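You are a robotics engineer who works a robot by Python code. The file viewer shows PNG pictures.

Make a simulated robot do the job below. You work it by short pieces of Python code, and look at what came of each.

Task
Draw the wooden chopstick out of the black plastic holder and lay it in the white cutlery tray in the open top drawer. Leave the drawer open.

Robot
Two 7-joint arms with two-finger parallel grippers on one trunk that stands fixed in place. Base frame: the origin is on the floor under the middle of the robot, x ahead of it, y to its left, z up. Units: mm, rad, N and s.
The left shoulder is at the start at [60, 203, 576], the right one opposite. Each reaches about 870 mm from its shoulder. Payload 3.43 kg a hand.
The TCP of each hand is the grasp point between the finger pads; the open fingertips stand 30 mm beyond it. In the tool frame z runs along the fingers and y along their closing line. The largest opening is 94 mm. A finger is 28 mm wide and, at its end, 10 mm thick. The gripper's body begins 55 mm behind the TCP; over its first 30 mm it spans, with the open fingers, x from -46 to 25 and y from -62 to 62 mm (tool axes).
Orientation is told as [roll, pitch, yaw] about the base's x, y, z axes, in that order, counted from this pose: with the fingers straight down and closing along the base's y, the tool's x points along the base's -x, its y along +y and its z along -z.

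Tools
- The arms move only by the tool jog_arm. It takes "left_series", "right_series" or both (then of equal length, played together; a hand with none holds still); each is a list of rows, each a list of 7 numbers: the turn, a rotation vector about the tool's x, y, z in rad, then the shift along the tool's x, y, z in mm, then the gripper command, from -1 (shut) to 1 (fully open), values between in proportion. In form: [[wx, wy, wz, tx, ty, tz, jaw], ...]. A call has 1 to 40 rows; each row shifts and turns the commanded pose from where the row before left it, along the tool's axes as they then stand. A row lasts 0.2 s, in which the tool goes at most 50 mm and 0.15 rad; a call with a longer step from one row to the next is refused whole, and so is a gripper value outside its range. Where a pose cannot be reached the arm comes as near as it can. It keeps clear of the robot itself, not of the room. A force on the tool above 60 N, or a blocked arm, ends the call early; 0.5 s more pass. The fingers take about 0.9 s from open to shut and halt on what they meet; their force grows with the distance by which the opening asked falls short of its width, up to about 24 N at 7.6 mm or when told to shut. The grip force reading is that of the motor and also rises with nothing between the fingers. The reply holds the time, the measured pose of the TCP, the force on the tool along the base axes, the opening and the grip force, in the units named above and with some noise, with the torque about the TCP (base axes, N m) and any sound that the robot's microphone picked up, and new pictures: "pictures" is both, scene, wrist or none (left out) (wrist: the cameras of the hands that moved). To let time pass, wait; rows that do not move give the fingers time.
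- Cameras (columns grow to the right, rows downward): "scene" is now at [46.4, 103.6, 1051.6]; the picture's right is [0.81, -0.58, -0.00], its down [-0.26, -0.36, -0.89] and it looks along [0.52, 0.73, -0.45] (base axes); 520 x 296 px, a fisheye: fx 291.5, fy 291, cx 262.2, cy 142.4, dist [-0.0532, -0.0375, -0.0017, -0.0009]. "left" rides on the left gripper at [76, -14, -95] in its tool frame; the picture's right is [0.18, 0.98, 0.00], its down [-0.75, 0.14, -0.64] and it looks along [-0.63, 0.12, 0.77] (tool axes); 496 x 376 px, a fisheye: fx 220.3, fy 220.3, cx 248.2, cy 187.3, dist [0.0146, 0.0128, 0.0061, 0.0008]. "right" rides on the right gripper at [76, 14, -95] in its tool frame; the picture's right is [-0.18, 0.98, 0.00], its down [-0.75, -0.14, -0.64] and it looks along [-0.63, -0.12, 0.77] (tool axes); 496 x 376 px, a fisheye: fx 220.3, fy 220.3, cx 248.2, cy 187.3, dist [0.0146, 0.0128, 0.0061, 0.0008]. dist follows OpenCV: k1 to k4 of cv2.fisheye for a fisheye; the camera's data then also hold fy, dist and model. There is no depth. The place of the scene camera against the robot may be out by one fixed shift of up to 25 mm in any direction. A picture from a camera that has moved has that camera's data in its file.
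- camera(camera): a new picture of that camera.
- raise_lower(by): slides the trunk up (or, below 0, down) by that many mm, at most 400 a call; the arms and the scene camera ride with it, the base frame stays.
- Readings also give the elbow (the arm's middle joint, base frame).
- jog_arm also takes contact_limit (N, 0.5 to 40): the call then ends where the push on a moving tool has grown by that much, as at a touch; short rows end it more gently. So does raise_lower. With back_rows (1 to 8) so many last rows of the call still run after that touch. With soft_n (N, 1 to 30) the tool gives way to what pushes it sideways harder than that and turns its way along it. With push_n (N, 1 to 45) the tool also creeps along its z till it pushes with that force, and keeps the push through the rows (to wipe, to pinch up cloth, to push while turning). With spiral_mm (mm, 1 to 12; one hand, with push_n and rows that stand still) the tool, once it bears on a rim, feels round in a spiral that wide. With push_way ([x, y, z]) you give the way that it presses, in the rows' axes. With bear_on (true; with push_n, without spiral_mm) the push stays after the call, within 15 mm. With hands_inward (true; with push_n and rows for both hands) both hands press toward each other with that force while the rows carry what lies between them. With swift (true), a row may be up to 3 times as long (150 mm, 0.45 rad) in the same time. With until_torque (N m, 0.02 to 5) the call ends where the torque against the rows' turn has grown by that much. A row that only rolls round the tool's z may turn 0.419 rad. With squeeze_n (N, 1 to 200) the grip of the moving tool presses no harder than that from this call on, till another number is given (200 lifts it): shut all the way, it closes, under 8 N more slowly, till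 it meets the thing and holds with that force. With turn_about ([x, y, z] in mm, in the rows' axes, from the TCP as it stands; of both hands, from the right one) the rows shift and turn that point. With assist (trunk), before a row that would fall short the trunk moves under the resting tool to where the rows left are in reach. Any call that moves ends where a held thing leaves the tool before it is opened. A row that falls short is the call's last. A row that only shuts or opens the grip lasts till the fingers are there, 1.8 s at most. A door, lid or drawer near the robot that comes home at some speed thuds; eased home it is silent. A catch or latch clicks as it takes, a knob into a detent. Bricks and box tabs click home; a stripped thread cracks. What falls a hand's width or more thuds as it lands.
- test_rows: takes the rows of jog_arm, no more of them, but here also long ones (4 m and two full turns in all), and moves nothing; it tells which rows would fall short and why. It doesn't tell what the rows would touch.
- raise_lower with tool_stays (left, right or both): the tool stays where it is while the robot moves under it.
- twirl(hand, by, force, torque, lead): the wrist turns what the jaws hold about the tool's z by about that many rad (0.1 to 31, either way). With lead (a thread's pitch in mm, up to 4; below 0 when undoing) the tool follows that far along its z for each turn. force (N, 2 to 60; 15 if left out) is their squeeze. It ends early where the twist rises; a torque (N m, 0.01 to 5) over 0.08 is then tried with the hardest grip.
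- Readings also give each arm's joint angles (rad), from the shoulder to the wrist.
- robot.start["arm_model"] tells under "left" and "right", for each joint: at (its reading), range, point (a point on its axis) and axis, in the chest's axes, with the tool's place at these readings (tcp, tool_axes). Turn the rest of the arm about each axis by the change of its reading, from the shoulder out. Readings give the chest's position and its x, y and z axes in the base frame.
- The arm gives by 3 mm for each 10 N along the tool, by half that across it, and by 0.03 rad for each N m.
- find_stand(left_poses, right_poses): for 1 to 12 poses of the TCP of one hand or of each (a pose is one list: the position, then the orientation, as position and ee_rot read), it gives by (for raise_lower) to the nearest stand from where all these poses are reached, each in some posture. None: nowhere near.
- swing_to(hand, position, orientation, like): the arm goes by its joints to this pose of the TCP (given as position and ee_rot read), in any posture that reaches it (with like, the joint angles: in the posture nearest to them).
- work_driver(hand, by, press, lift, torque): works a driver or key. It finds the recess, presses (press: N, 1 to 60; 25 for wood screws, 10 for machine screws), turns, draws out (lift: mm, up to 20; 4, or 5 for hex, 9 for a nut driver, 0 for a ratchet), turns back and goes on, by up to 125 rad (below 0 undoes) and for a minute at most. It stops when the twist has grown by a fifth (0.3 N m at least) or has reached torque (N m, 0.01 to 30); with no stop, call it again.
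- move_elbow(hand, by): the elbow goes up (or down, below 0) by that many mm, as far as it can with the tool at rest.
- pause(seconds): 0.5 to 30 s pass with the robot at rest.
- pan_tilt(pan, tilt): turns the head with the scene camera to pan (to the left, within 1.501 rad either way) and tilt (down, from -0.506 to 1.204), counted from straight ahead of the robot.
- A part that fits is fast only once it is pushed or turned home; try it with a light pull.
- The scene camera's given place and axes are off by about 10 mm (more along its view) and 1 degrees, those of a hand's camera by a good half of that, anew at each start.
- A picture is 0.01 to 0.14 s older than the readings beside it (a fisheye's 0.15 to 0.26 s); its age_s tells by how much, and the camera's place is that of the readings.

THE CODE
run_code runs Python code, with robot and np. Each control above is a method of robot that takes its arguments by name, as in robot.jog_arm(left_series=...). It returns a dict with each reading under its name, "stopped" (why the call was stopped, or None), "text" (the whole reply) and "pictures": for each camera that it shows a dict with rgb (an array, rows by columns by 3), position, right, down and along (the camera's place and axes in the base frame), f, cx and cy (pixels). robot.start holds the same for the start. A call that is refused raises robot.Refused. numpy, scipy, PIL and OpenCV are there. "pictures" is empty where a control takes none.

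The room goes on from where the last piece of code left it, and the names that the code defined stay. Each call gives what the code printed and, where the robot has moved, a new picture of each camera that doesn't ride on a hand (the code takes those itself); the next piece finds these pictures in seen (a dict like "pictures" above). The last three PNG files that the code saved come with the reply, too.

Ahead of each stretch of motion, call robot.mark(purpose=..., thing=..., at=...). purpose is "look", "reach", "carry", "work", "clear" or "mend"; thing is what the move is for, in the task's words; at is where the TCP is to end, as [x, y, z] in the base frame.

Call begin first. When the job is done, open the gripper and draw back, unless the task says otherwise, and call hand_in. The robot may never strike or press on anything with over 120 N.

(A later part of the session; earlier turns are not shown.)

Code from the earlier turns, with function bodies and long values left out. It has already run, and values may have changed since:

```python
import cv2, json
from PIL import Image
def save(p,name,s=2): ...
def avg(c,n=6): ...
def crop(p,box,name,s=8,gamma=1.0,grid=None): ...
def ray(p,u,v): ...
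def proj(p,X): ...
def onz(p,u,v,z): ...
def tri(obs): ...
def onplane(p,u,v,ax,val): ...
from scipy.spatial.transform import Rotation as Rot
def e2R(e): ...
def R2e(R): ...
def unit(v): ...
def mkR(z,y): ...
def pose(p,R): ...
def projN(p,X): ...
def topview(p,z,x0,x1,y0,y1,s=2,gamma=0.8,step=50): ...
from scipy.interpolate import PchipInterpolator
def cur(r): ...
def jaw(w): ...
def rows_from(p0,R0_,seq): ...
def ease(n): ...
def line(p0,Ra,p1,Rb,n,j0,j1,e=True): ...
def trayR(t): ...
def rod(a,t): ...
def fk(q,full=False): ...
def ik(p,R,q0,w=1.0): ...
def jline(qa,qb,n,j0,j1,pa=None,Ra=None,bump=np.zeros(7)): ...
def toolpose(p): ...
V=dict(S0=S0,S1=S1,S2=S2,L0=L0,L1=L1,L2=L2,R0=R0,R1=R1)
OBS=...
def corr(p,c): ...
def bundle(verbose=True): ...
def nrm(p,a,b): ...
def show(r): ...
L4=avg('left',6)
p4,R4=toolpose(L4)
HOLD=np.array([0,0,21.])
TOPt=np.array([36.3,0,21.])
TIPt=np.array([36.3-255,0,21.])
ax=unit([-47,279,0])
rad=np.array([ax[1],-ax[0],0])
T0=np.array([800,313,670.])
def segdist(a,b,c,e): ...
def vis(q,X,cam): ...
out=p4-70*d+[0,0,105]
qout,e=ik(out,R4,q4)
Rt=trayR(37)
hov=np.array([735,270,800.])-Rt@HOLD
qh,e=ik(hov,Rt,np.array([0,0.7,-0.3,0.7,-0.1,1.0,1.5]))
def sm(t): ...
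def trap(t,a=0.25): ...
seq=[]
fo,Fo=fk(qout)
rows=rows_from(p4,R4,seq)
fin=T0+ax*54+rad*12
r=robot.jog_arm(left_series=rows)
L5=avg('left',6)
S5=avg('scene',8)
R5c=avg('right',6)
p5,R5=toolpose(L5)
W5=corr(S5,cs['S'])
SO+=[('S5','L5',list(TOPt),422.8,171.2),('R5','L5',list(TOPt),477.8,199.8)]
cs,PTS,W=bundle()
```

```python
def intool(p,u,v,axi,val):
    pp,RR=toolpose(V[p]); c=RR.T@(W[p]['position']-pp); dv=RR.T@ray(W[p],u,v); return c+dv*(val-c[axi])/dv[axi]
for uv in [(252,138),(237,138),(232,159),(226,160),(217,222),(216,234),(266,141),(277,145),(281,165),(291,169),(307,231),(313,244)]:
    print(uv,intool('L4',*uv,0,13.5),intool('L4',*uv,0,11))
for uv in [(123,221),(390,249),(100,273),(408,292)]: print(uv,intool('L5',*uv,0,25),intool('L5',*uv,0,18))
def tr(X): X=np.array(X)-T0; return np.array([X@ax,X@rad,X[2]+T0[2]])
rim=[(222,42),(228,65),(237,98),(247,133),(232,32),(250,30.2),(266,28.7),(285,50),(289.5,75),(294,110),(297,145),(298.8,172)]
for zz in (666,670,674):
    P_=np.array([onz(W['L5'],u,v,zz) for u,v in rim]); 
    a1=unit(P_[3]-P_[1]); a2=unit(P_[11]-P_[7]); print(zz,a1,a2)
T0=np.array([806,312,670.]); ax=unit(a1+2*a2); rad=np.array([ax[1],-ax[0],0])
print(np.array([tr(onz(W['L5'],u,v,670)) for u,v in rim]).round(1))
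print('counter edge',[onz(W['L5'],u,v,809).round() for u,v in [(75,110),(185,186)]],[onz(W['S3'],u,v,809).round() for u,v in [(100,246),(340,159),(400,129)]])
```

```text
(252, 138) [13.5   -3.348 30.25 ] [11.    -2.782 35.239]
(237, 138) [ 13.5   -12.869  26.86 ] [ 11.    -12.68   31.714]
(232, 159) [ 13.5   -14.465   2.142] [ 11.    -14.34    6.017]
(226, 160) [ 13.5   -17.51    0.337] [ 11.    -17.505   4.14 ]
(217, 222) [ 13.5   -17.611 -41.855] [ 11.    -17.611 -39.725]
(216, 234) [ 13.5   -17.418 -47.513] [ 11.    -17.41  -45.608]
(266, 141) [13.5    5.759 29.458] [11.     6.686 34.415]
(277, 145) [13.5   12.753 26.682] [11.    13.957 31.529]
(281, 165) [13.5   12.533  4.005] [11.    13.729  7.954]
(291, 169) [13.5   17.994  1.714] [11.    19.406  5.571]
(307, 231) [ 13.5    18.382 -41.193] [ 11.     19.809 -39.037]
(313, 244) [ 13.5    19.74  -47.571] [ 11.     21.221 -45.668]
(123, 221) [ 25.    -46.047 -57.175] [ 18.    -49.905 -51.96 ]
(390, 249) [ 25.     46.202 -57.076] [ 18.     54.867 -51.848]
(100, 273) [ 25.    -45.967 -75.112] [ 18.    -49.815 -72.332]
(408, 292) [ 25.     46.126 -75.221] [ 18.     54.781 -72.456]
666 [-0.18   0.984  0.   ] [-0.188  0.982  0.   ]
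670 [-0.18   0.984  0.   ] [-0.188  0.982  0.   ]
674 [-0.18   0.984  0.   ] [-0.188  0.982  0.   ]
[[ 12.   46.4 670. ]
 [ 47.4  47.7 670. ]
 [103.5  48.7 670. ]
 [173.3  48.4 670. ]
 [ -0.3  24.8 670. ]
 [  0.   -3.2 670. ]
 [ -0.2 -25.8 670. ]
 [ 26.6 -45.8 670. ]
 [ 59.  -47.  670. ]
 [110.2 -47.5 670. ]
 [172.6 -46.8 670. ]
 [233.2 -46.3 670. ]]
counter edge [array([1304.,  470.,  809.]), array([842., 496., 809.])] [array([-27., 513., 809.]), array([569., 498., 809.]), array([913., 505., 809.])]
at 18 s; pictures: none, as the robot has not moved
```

```python
TOPt=np.array([35.8,0,21.]); TIPt=np.array([-228,-2,20.])
def layR(tilt,pitch,dyaw):
    a=Rot.from_rotvec([0,0,np.radians(dyaw)]).apply(ax); rr=np.array([a[1],-a[0],0]); t=np.radians(tilt); pch=np.radians(pitch)
    dv=a*np.cos(pch)+np.array([0,0,np.sin(pch)]); dnv=np.cross(dv,rr)
    z=rr*np.sin(t)+dnv*np.cos(t); return mkR(z,np.cross(z,-dv))
def tp(a,l,z): X=T0+a*ax+l*rad; X[2]=z; return X
from scipy.interpolate import CubicSpline
def spline(wps,n,j=-1,a=0.22):
    Ps=np.array([w[0] for w in wps]); rv=np.array([Rot.from_matrix(w[1]@wps[0][1].T).as_rotvec() for w in wps])
    u=np.r_[0,np.cumsum(np.hypot(np.linalg.norm(np.diff(Ps,axis=0),axis=1),150*np.linalg.norm(np.diff(rv,axis=0),axis=1)))]
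    f=PchipInterpolator(u/u[-1],np.c_[Ps,rv]); o=[]
    for t in trap(np.arange(1,n+1)/n,a):
        x=f(t); R=Rot.from_rotvec(x[3:]).as_matrix()@wps[0][1]; o.append((x[:3]-R@HOLD,R,j))
    return o
Ra=layR(38,-3,4); Ha=tp(46,2,700); Rf=layR(37,-4,5); Hf=tp(47,13,650)
wps=[(p5+R5@HOLD,R5),(np.array([735,256,795.]),layR(38,1,0)),(np.array([762,262,748.]),layR(38,-3,3)),(Ha,Ra)]
seq=spline(wps,17); rows=rows_from(p5,R5,seq); q=np.array(r['left_joint angles'])
for s,w in zip(seq,rows):
    q,e=ik(s[0],s[1],q); print(s[0].round(),(s[0]+s[1]@TIPt).round(),(s[0]+s[1]@[76,-14,-95]).round(),round(np.linalg.norm(w[:3]),3),round(np.linalg.norm(w[3:6]),1),q[3].round(2))
print(ik(Hf-Rf@HOLD,Rf,q),tr(Hf+Rf@(TIPt-HOLD)),tr(Hf+Rf@(TOPt-HOLD)))
print(robot.test_rows(left_series=rows_from(p5,R5,seq+[(Hf-Rf@HOLD,Rf,-1)]))['text'])
```

```text
[688. 333. 843.] [712. 551. 908.] [644. 233. 899.] 0.014 3.7 1.03
[690. 322. 843.] [708. 543. 900.] [647. 224. 902.] 0.042 10.7 1.03
[693. 306. 841.] [703. 530. 887.] [653. 209. 905.] 0.067 16.7 1.04
[698. 287. 837.] [697. 513. 867.] [660. 193. 906.] 0.085 20.7 1.04
[705. 270. 831.] [693. 498. 846.] [669. 179. 905.] 0.08 18.9 1.05
[712. 259. 823.] [692. 487. 826.] [678. 171. 901.] 0.068 15.5 1.05
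[720. 254. 814.] [693. 481. 806.] [687. 168. 896.] 0.055 12.9 1.04
[729. 254. 801.] [696. 480. 785.] [698. 171. 885.] 0.046 15.9 1.03
[740. 257. 780.] [703. 481. 757.] [710. 175. 867.] 0.039 23.9 1.02
[750. 260. 763.] [710. 484. 737.] [721. 179. 851.] 0.017 20.2 1.0
[759. 268. 751.] [717. 492. 724.] [730. 187. 838.] 0.006 16.8 0.97
[767. 282. 740.] [724. 505. 713.] [738. 201. 827.] 0.005 19.6 0.93
[774. 301. 730.] [731. 524. 703.] [746. 220. 817.] 0.003 22.7 0.88
[780. 323. 723.] [736. 546. 696.] [752. 241. 810.] 0.002 23.6 0.82
[784. 340. 719.] [740. 563. 692.] [756. 259. 806.] 0.001 18.4 0.76
[786. 351. 717.] [742. 574. 691.] [758. 270. 804.] 0.0 11.5 0.72
[787. 355. 717.] [743. 578. 690.] [759. 274. 804.] 0.0 3.9 0.71
(array([ 0.103,  0.958, -0.061,  0.692, -0.361,  0.802,  1.789]), np.float64(0.00038775951645320073)) [273.805  -5.844 636.093] [ 11.423  16.113 652.497]
every row is in reach
at 18 s; pictures: scene
```

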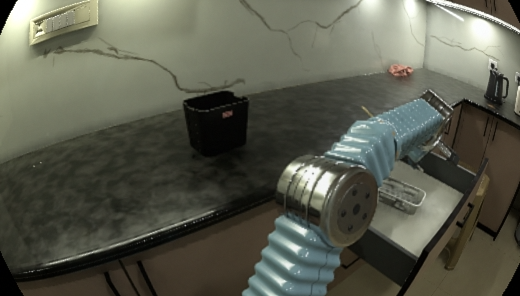

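```python
wps=[(p5+R5@HOLD,R5),(np.array([733,248,800.]),layR(38,1,0)),(np.array([762,254,748.]),layR(38,-3,3)),(Ha,Ra)]
seq=spline(wps,17); rows=rows_from(p5,R5,seq)
t=robot.test_rows(left_series=rows)['text']; print(t)
if t.startswith('every'):
    robot.mark(purpose='carry',thing='wooden chopstick',at=[float(v) for v in Hf-Rf@HOLD])
    r=robot.jog_arm(left_series=rows); show(r)
    L6=avg('left',6); S6=avg('scene',8); R6c=avg('right',6); p6,R6=toolpose(L6); print(seq[-1][0],p6,Rot.from_matrix(Ra.T@R6).as_rotvec())
    save(L6,'a.png',3); crop(S6,(320,110,460,230),'b.png',8,0.8,10); crop(R6c,(410,130,496,230),'c.png',10,0.7,10)
    V.update(L6=L6,S6=S6,R6=R6c); W={k:corr(p,cs[k[0]]) for k,p in V.items()}
    print(proj(W['S6'],p6+R6@TIPt),proj(W['R6'],p6+R6@TIPt),proj(W['L6'],T0))
```

```text
every row is in reach
{'stopped': None, 't': 21.6, 'left_position': [785.5, 356.4, 716.7], 'left_ee_rot': [-0.659, 0.051, 1.829], 'left_force': [-0.2, -0.1, -1.0], 'left_moment': [0.0, -0.02, 0.01], 'left_gripper_width': 5.8, 'left_gripper_force': 24.1, 'left_joint angles': [0.059, 0.867, -0.093, 0.719, -0.346, 0.857, 1.765], 'left_elbow': [344.8, 287.2, 862.8], "left joints allow a turn about the tool's z of": [4.887, -1.396]}
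["left joints allow a turn about the tool's z of: [4.887, -1.396]"]
[786.725 355.14  716.526] [786.272 356.24  715.694] [-0.006 -0.001 -0.001]
[350.107 165.318] [498.224 170.76 ] [301.814  94.248]
at 22 s; pictures: scene, a.png, b.png, c.png
```

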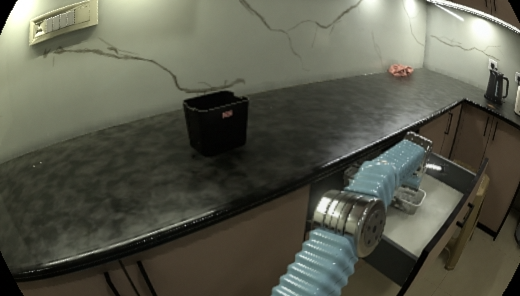

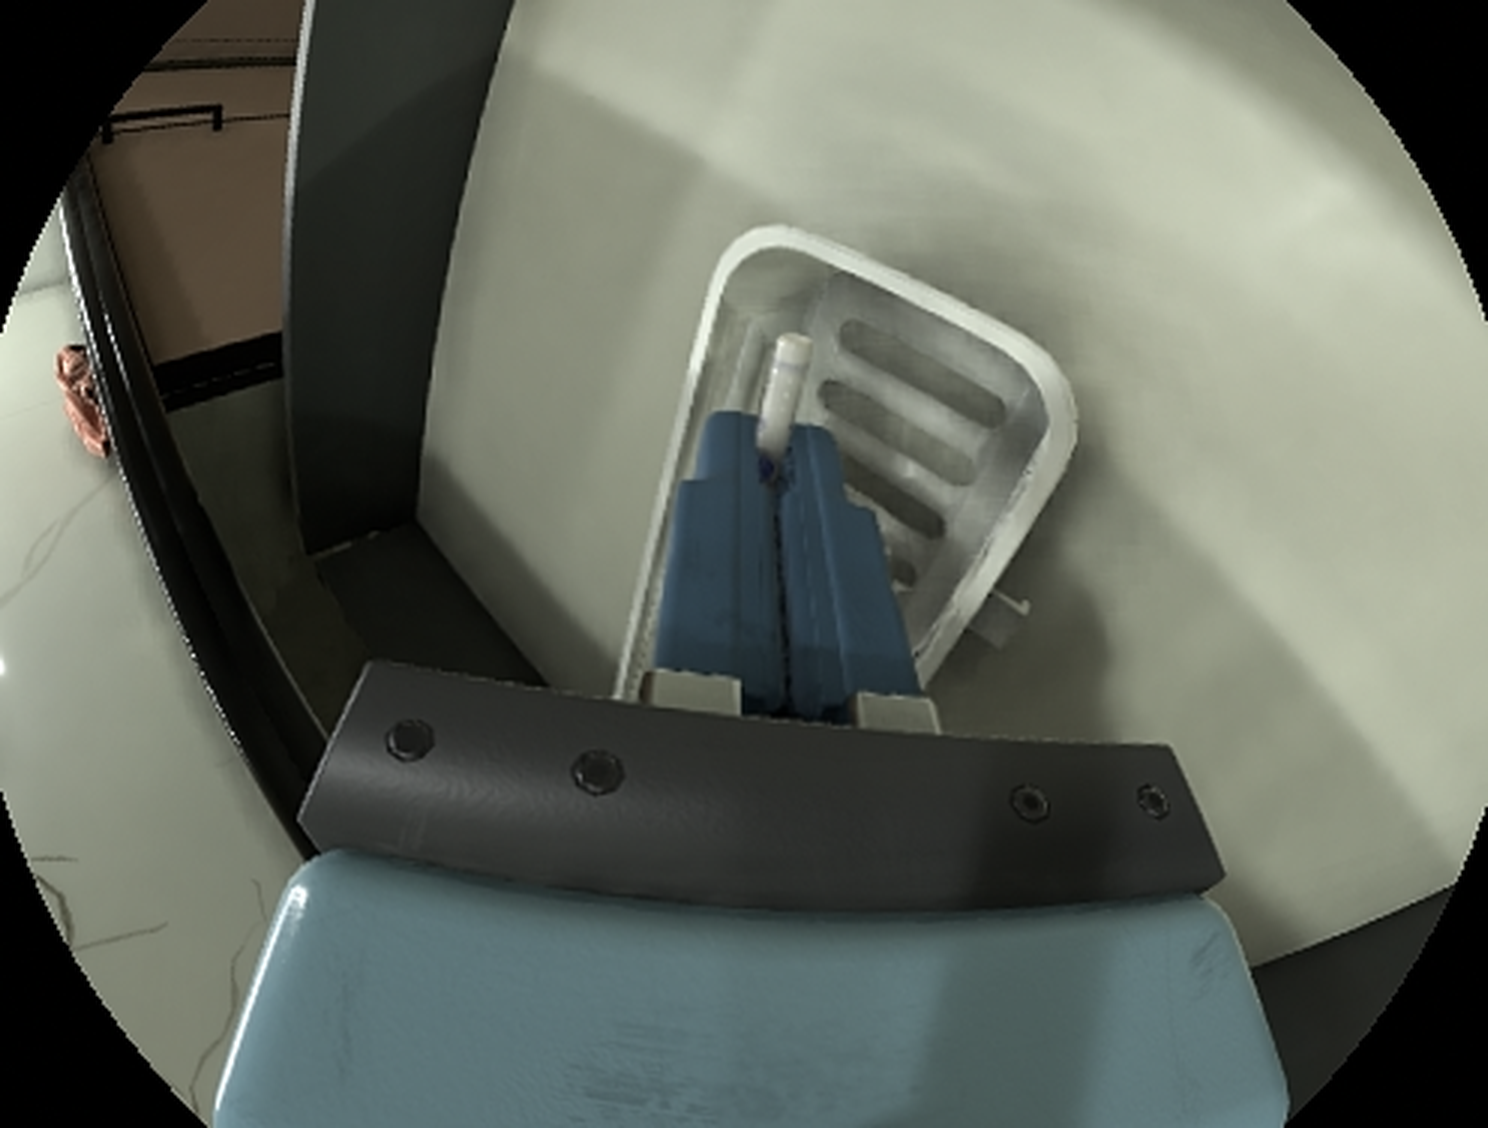

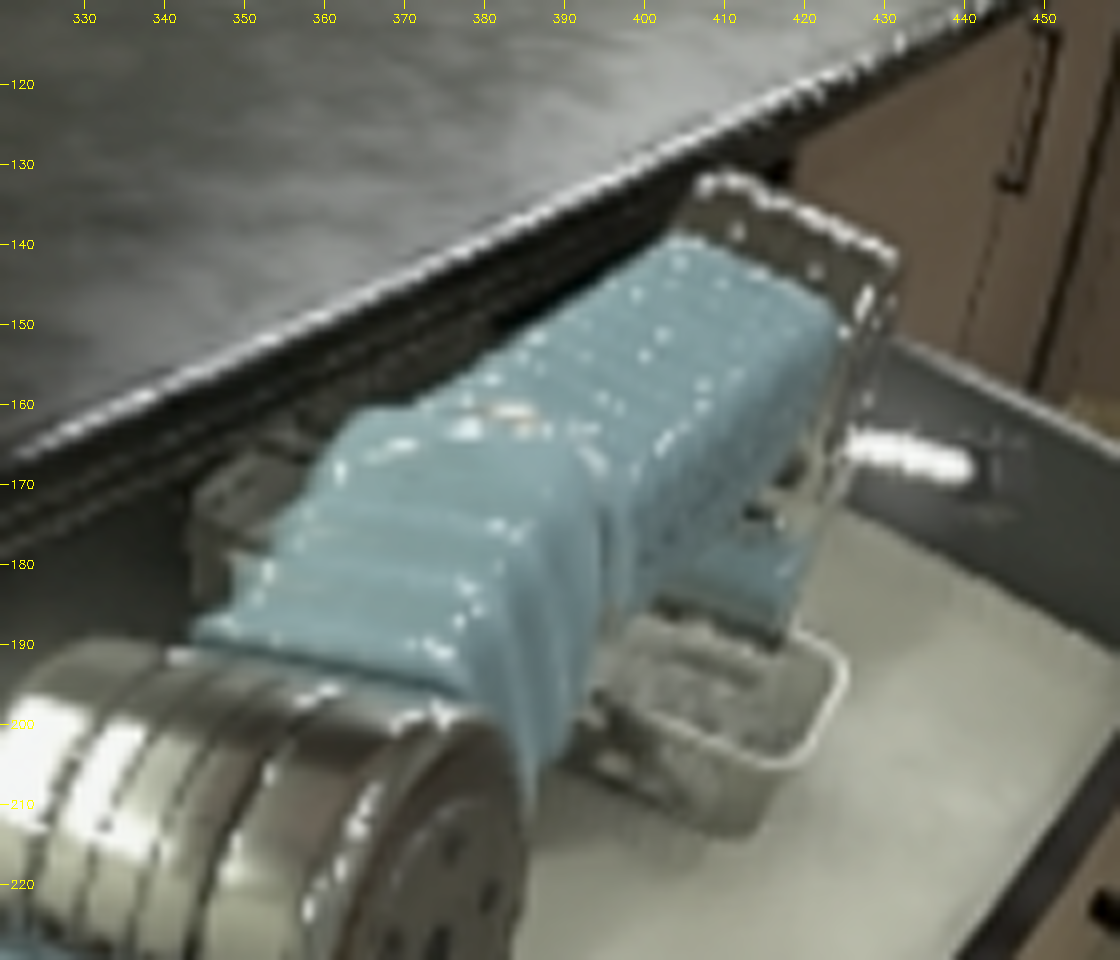

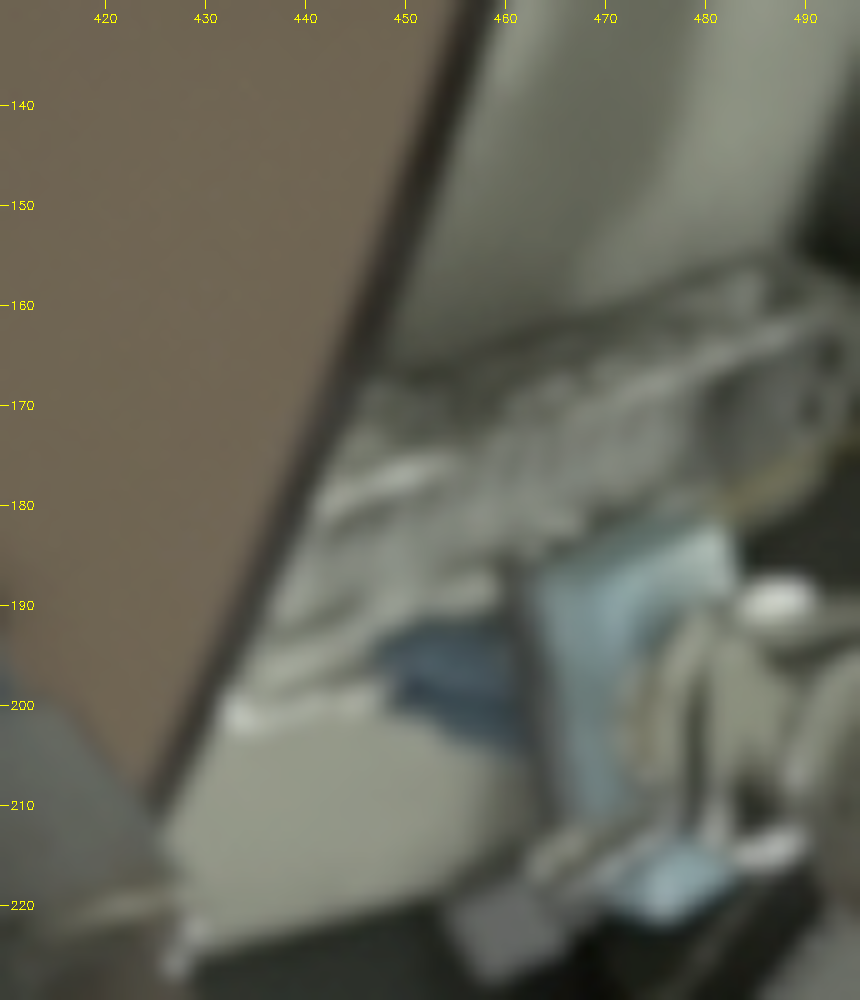

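```python
for n,a,b in [('slot1',(250.7,43.7),(279.7,110.7)),('slot2',(254,56.5),(272.7,131)),('corner',(223.8,35.3),(251,79.7)),('corner2',(278.7,32.8),(352.7,128)),('clip',(306.3,72.8),(342.7,200))]:
    X,e=tri([(W['L5'],*a),(W['L6'],*b)]); print(n,tr(X).round(1),e)
def trayview(p,z,a0=-30,a1=310,s=3,gamma=1.0):
    ls=np.arange(-75,75,1/s); as_=np.arange(a1,a0,-1/s); Lg,Ag=np.meshgrid(ls,as_)
    X=T0+Lg[...,None]*rad+Ag[...,None]*ax; X[...,2]=z; u,v=projN(p,X)
    a=cv2.remap(p['rgb'],u.astype(np.float32),v.astype(np.float32),cv2.INTER_CUBIC); a=((a/255.)**gamma*255).astype(np.uint8)
    for l in range(-60,61,20):
        cv2.putText(a,str(l),(int((l+75)*s)-10,12),0,0.4,(255,255,0),1)
        for y in range(0,a1,20): cv2.drawMarker(a,(int((l+75)*s),int((a1-y)*s)),(255,0,0),0,5)
    for y in range(0,a1,20): cv2.putText(a,str(y),(2,int((a1-y)*s)+4),0,0.4,(255,255,0),1)
    return a
Image.fromarray(np.hstack([trayview(W[k],z) for k,z in (('L5',670),('L6',670),('L5',626),('L6',626))])).save('a.png')
Image.fromarray(np.hstack([trayview(W[k],z,gamma=.7) for k,z in (('S3',670),('R5',670),('S3',622),('R5',622))])).save('b.png')
print(tr(p6+R6@TOPt),tr(p6+R6@TIPt))
```

```text
slot1 [ 27.4  24.7 637.7] [array([-0.1,  0.5]), array([ 0.5, -0.7])]
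slot2 [ 47.4  23.9 638. ] [array([-0.1,  0.4]), array([ 0.6, -0.5])]
corner [  3.8  38.5 672.3] [array([-0. ,  1.1]), array([ 1.1, -1.7])]
corner2 [  5.8 -38.1 664.1] [array([-0. , -0.9]), array([-0.8,  1.4])]
clip [ 64.1 -58.8 645. ] [array([ 0.2, -0.4]), array([-0.5,  0.5])]
[ 11.518   4.196 700.942] [274.469 -13.573 689.276]
at 22 s; pictures: a.png, b.png
```

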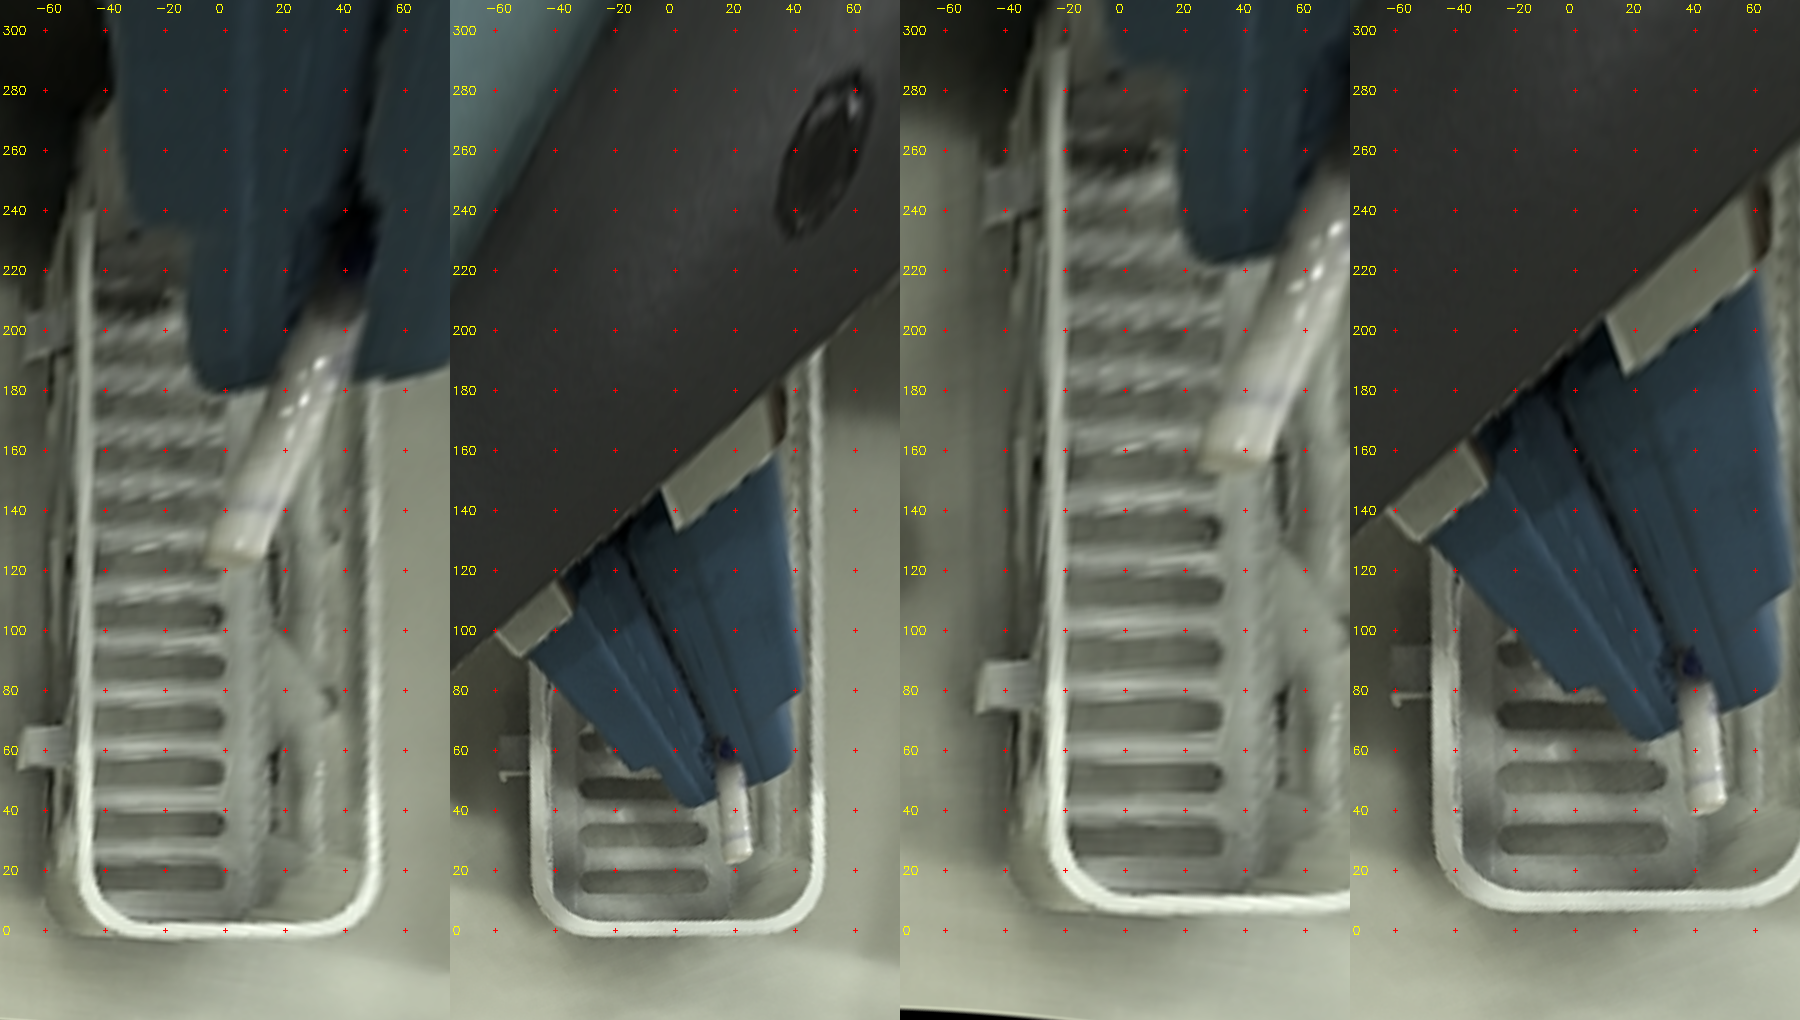

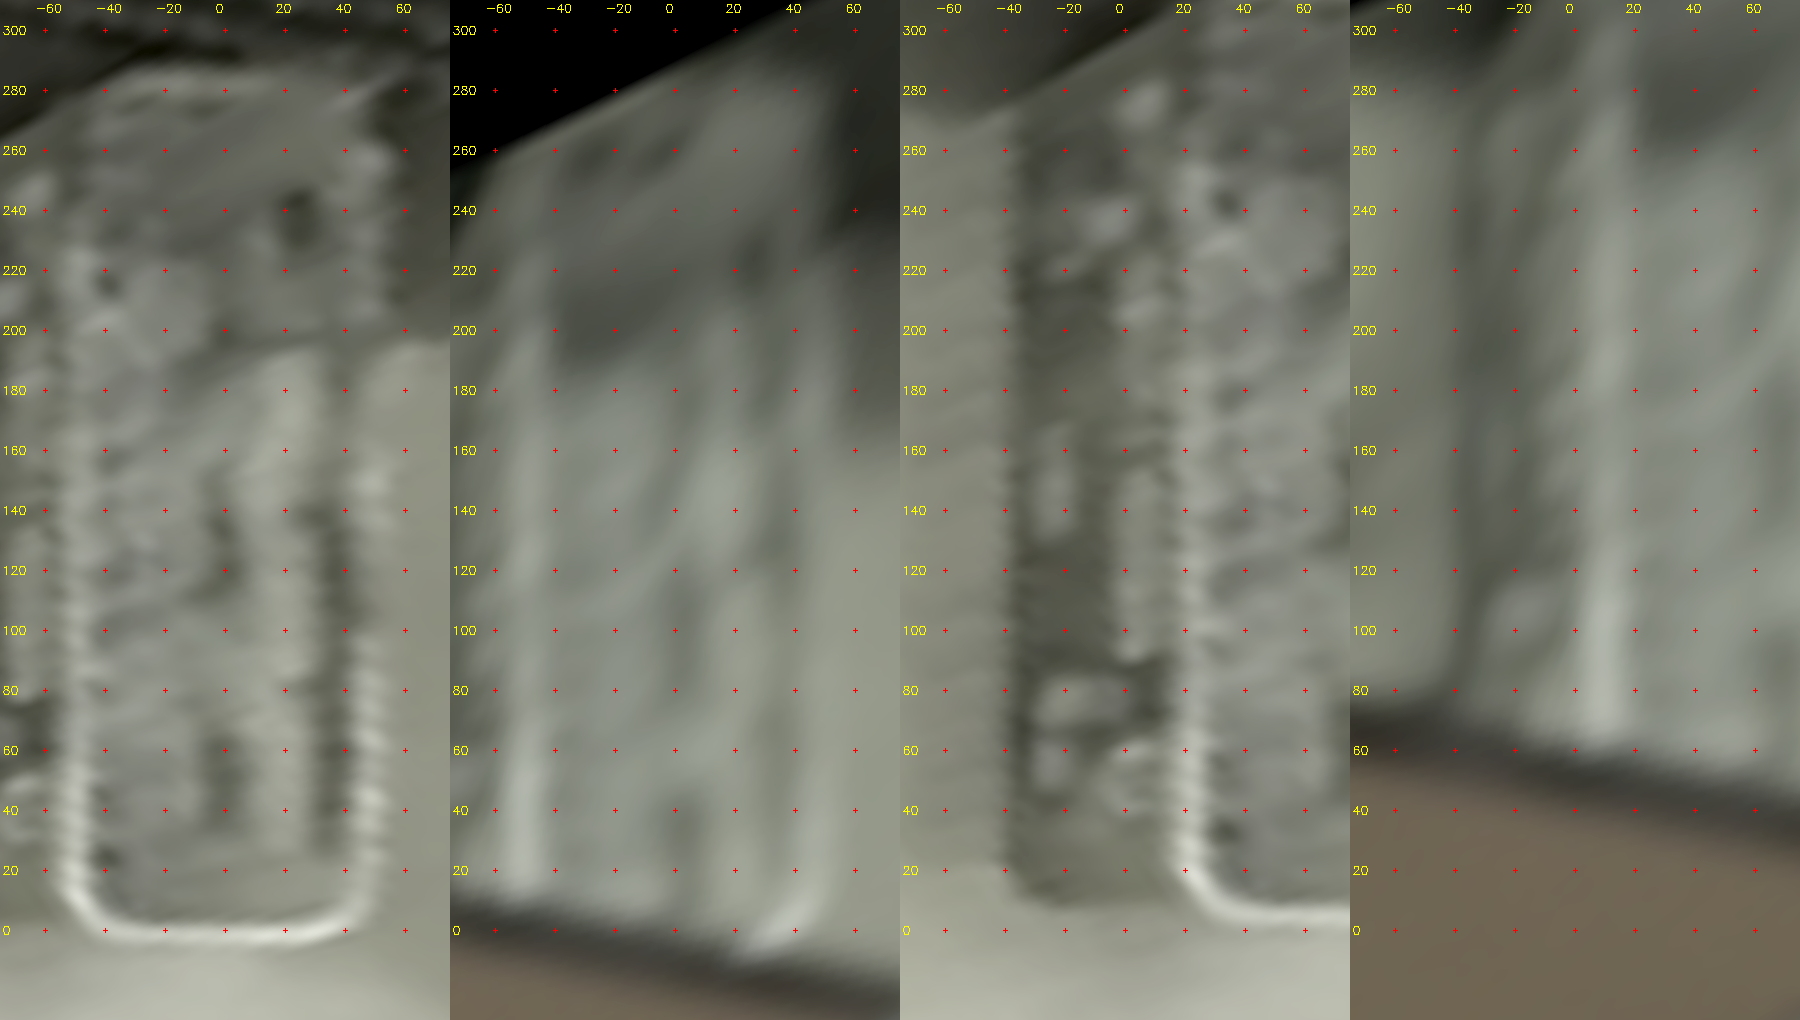

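```python
Rf=layR(36.5,-4,5.5); Hf=tp(47,14,650)
seq=spline([(p6+R6@HOLD,R6),(tp(47,11,675),layR(37,-3.5,5)),(Hf,Rf)],9,a=0.25); rows=rows_from(p6,R6,seq)
t=robot.test_rows(left_series=rows)['text']; print(t)
if t.startswith('every'):
    robot.mark(purpose='carry',thing='wooden chopstick',at=[float(v) for v in Hf-Rf@HOLD])
    r=robot.jog_arm(left_series=rows,contact_limit=4); show(r)
    L7=avg('left',6); S7=avg('scene',10); R7c=avg('right',10); p7,R7=toolpose(L7); print(seq[-1][0],p7)
    V.update(L7=L7,S7=S7,R7=R7c); W={k:corr(p,cs[k[0]]) for k,p in V.items()}
    crop(L7,(170,70,420,270),'a.png',5,1,20); crop(S7,(330,140,440,225),'b.png',10,0.65,10); crop(R7c,(420,140,496,215),'c.png',12,0.65,10)
    print(proj(W['S7'],p7+R7@TIPt),proj(W['R7'],p7+R7@TIPt),proj(W['L7'],T0)); print(tr(p7+R7@TOPt),tr(p7+R7@TIPt))
```

```text
every row is in reach
{'stopped': None, 't': 24.3, 'left_position': [798.2, 359.6, 668.5], 'left_ee_rot': [-0.641, 0.068, 1.847], 'left_force': [-0.2, 0.0, 0.2], 'left_moment': [-0.04, 0.01, -0.02], 'left_gripper_width': 5.8, 'left_gripper_force': 23.8, 'left_joint angles': [0.089, 0.953, -0.094, 0.686, -0.326, 0.812, 1.777], 'left_elbow': [359.3, 287.2, 836.3], "left joints allow a turn about the tool's z of": [4.887, -1.396]}
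["left joints allow a turn about the tool's z of: [4.887, -1.396]"]
[798.734 358.432 666.84 ] [798.334 359.582 668.828]
[348.866 177.033] [487.67  163.817] [287.86  107.581]
[ 12.56   17.06  654.519] [274.935  -5.167 638.364]
at 24 s; pictures: scene, a.png, b.png, c.png
```

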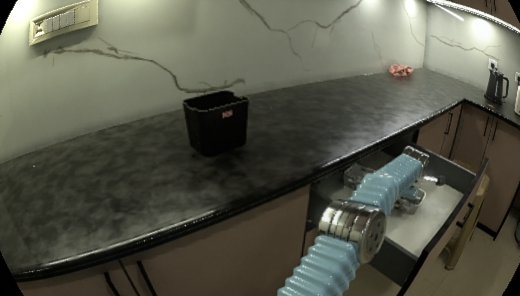

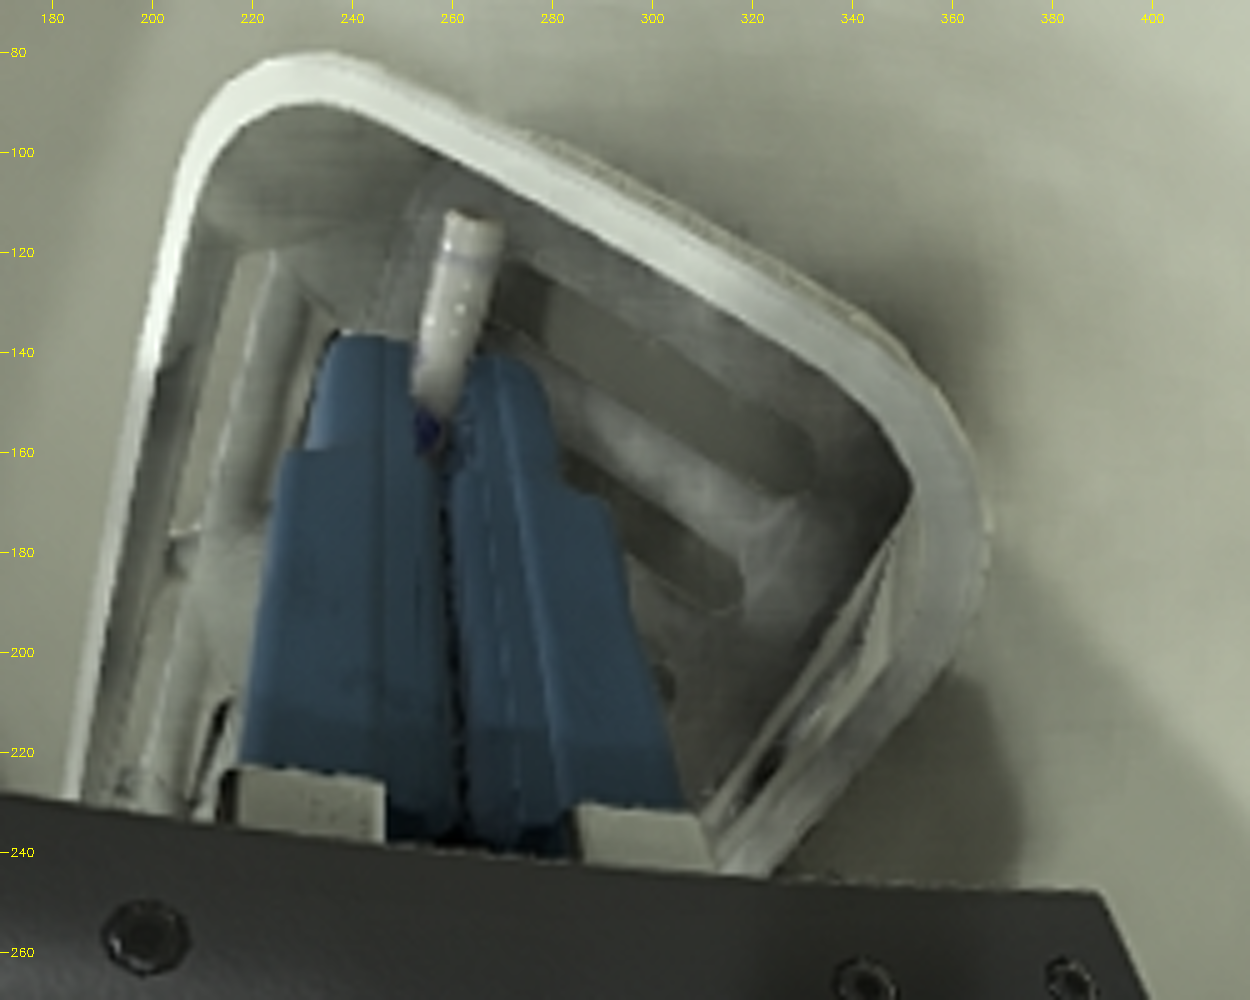

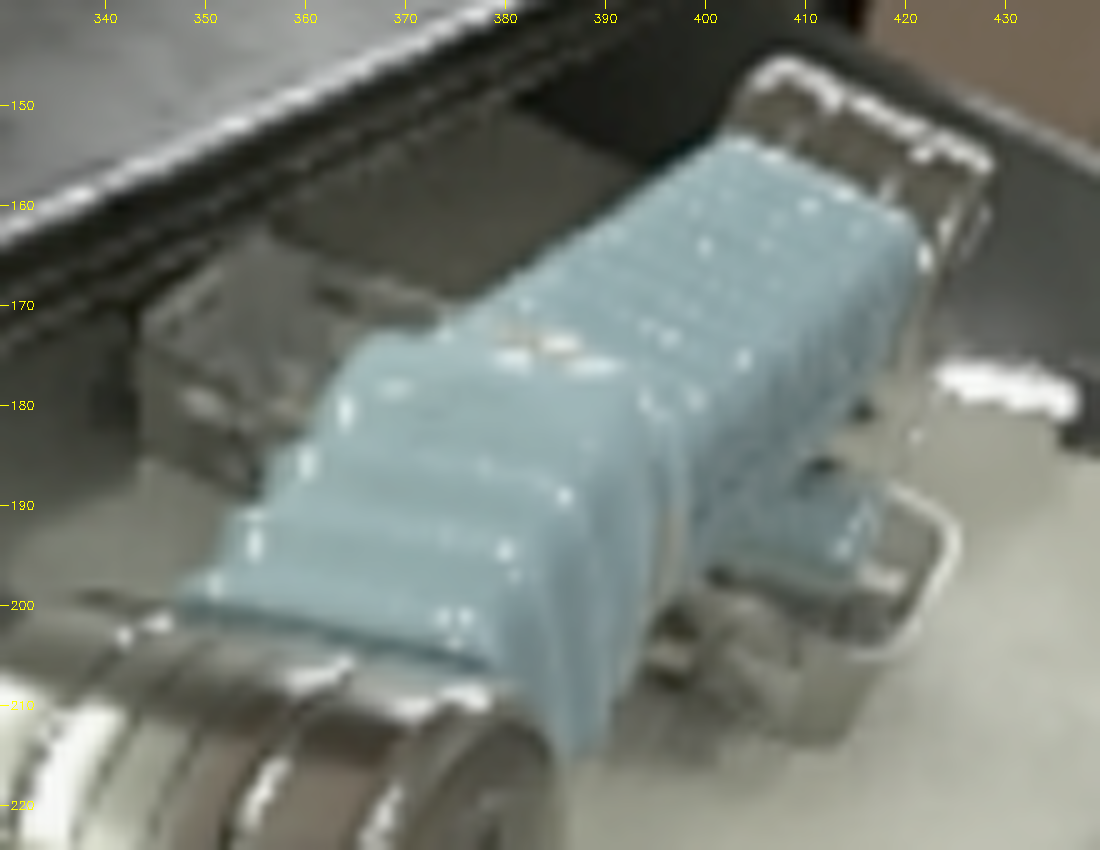

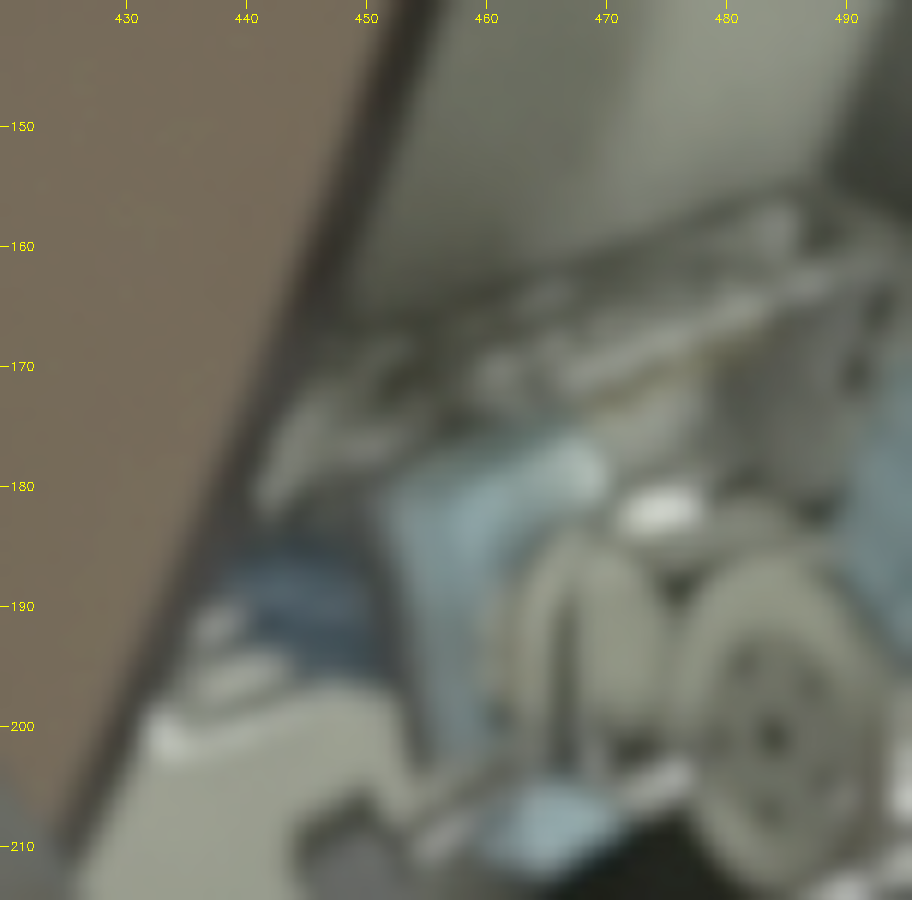

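```python
Image.fromarray(np.hstack([trayview(W[k],z,gamma=g_) for k,z,g_ in (('L6',670,1),('L7',670,1),('L7',629,1),('S7',670,.7))])).save('a.png')
for n,a,b in [('slot1 near',(334.7,138),(332.5,162)),('slot2 near',(324,157.5),(318,187.5))]:
    X,e=tri([(W['L6'],*a),(W['L7'],*b)]); print(n,tr(X).round(1),e)
```

```text
slot1 near [ 28.3 -25.9 627.5] [array([ 0.2, -0. ]), array([-0.2,  0. ])]
slot2 near [ 44.4 -27.1 637.3] [array([ 0.3, -0. ]), array([-0.3, -0. ])]
at 24 s; pictures: a.png
```

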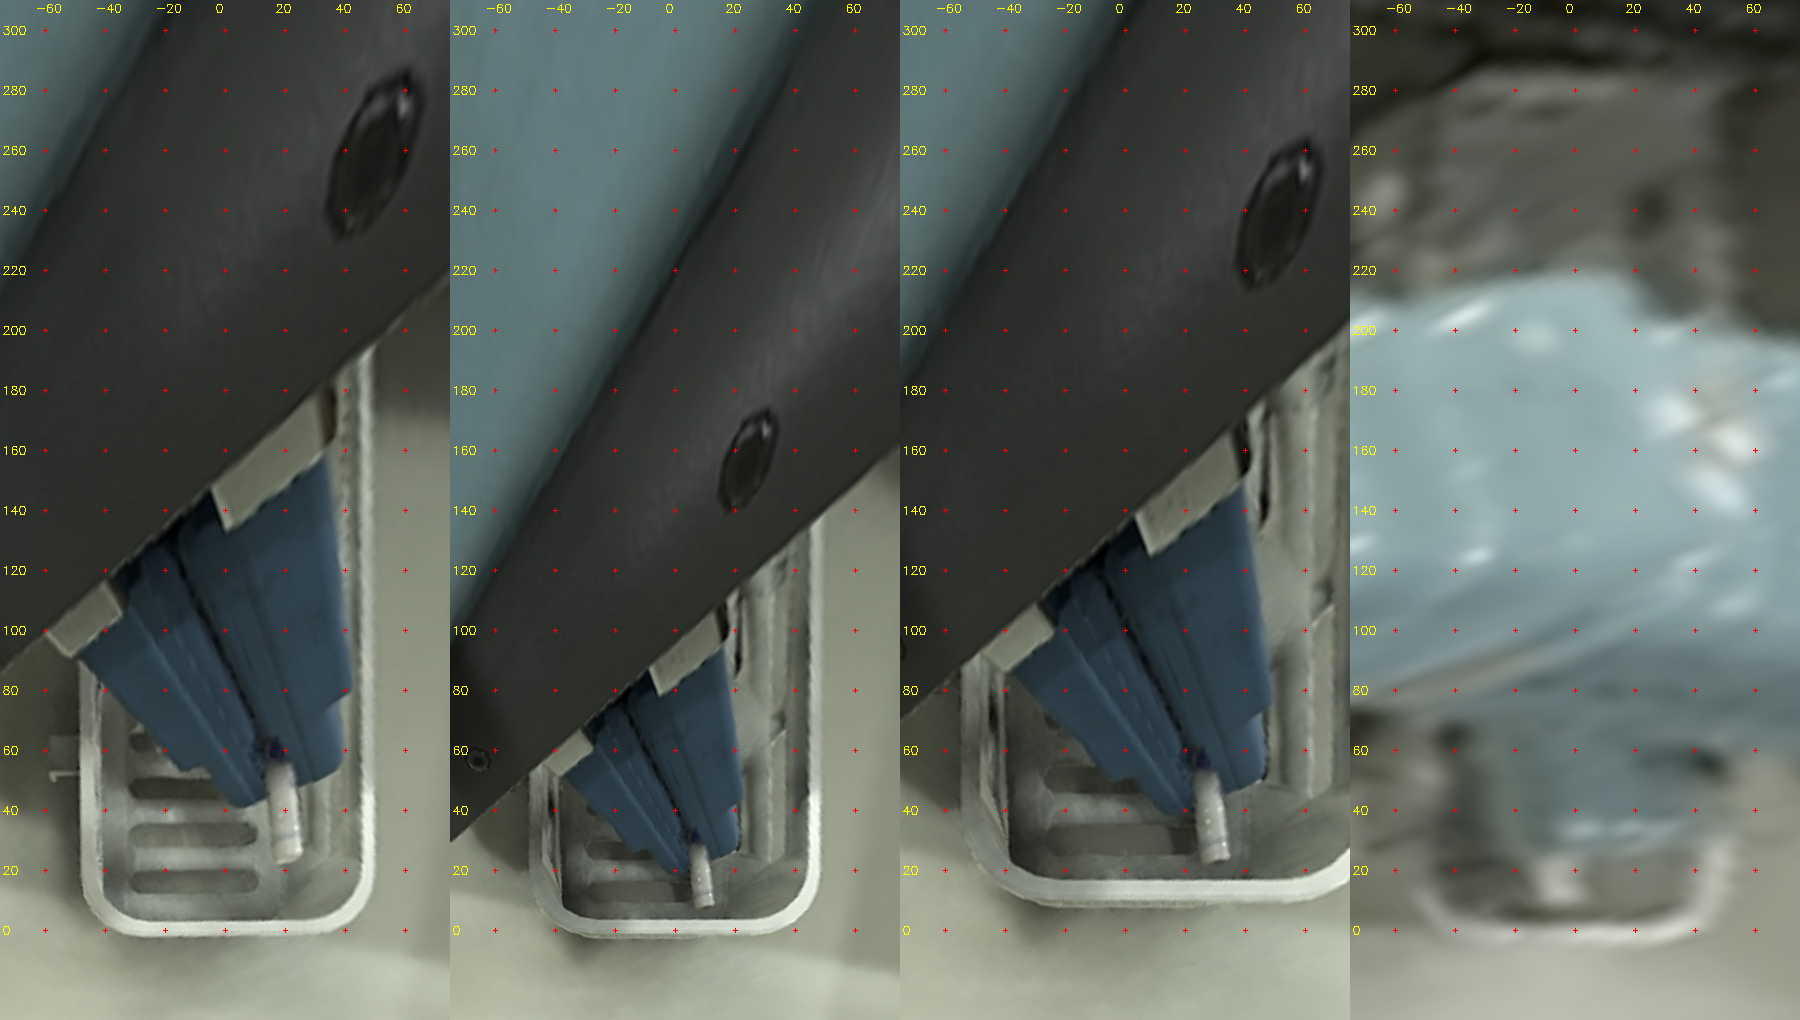

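```python
robot.mark(purpose='clear',thing='wooden chopstick',at=[float(v) for v in p7])
r=robot.jog_arm(left_series=[[0,0,0,0,0,0,jaw(18)]]*2); show(r)
L8=avg('left',5); V['L8']=L8; W['L8']=corr(L8,cs['L'])
crop(L8,(170,70,420,270),'a.png',5,1,20)
```

```text
{'stopped': None, 't': 25.1, 'left_position': [798.5, 359.3, 668.9], 'left_ee_rot': [-0.641, 0.07, 1.851], 'left_force': [-1.0, 1.0, -0.1], 'left_mean force': [-0.15, -0.02, -0.16], 'left_moment': [-0.01, 0.0, 0.03], 'left_gripper_width': 17.7, 'left_gripper_force': 0.0, 'left_joint angles': [0.087, 0.956, -0.098, 0.679, -0.326, 0.819, 1.782], 'left_elbow': [360.3, 286.9, 835.8], "left joints allow a turn about the tool's z of": [4.887, -1.396]}
["left joints allow a turn about the tool's z of: [4.887, -1.396]"]
at 25 s; pictures: scene, a.png
```

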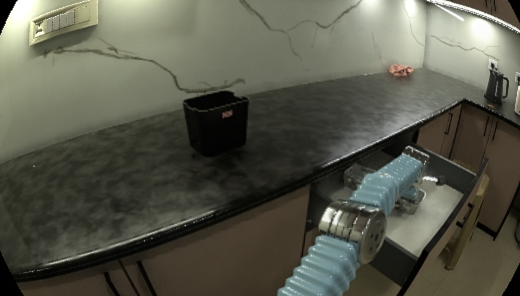

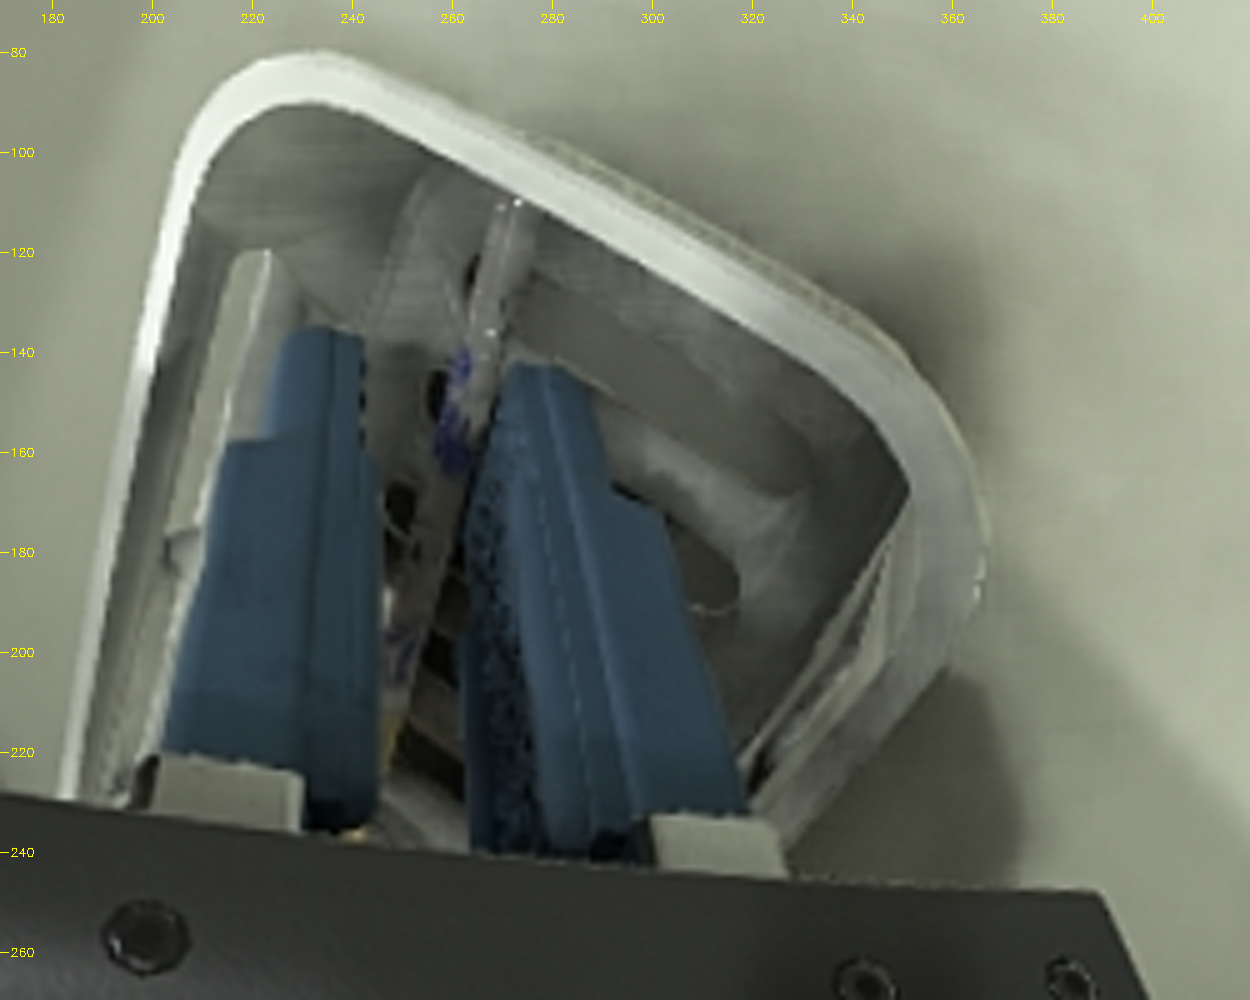

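```python
p8,R8=toolpose(L8); end=np.array([665,325,875.])
seq=line(p8,R8,end,R8,11,0,0)
seq=[(p,R,jaw(18+76*np.clip((p[2]-p8[2]-65)/125,0,1))) for p,R,_ in seq]; rows=rows_from(p8,R8,seq)
t=robot.test_rows(left_series=rows)['text']; print(t)
if t.startswith('every'):
    robot.mark(purpose='clear',thing='wooden chopstick',at=[float(v) for v in end])
    r=robot.jog_arm(left_series=rows); show(r)
    L9=avg('left',8); S9=avg('scene',8); R9c=avg('right',8)
    V.update(L9=L9,S9=S9,R9=R9c); W={k:corr(p,cs[k[0]]) for k,p in V.items()}
    crop(L9,(170,20,350,230),'a.png',6,0.9,20); save(S9,'b.png',3)
    Image.fromarray(np.hstack([trayview(W[k],z,gamma=g_) for k,z,g_ in (('L9',670,.8),('L9',633,.8),('L8',633,.8),('R9',670,.7))])).save('c.png')
```

```text
every row is in reach
{'stopped': None, 't': 27.7, 'left_position': [664.4, 323.7, 874.4], 'left_ee_rot': [-0.644, 0.068, 1.85], 'left_force': [0.0, 0.1, -0.6], 'left_moment': [0.02, 0.01, 0.01], 'left_gripper_width': 94.3, 'left_gripper_force': 0.0, 'left_joint angles': [-0.166, 0.41, -0.175, 1.079, -0.403, 1.018, 1.883], 'left_elbow': [229.4, 284.6, 977.5], "left joints allow a turn about the tool's z of": [5.061, -1.222]}
["left joints allow a turn about the tool's z of: [5.061, -1.222]"]
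at 28 s; pictures: scene, a.png, b.png, c.png
```

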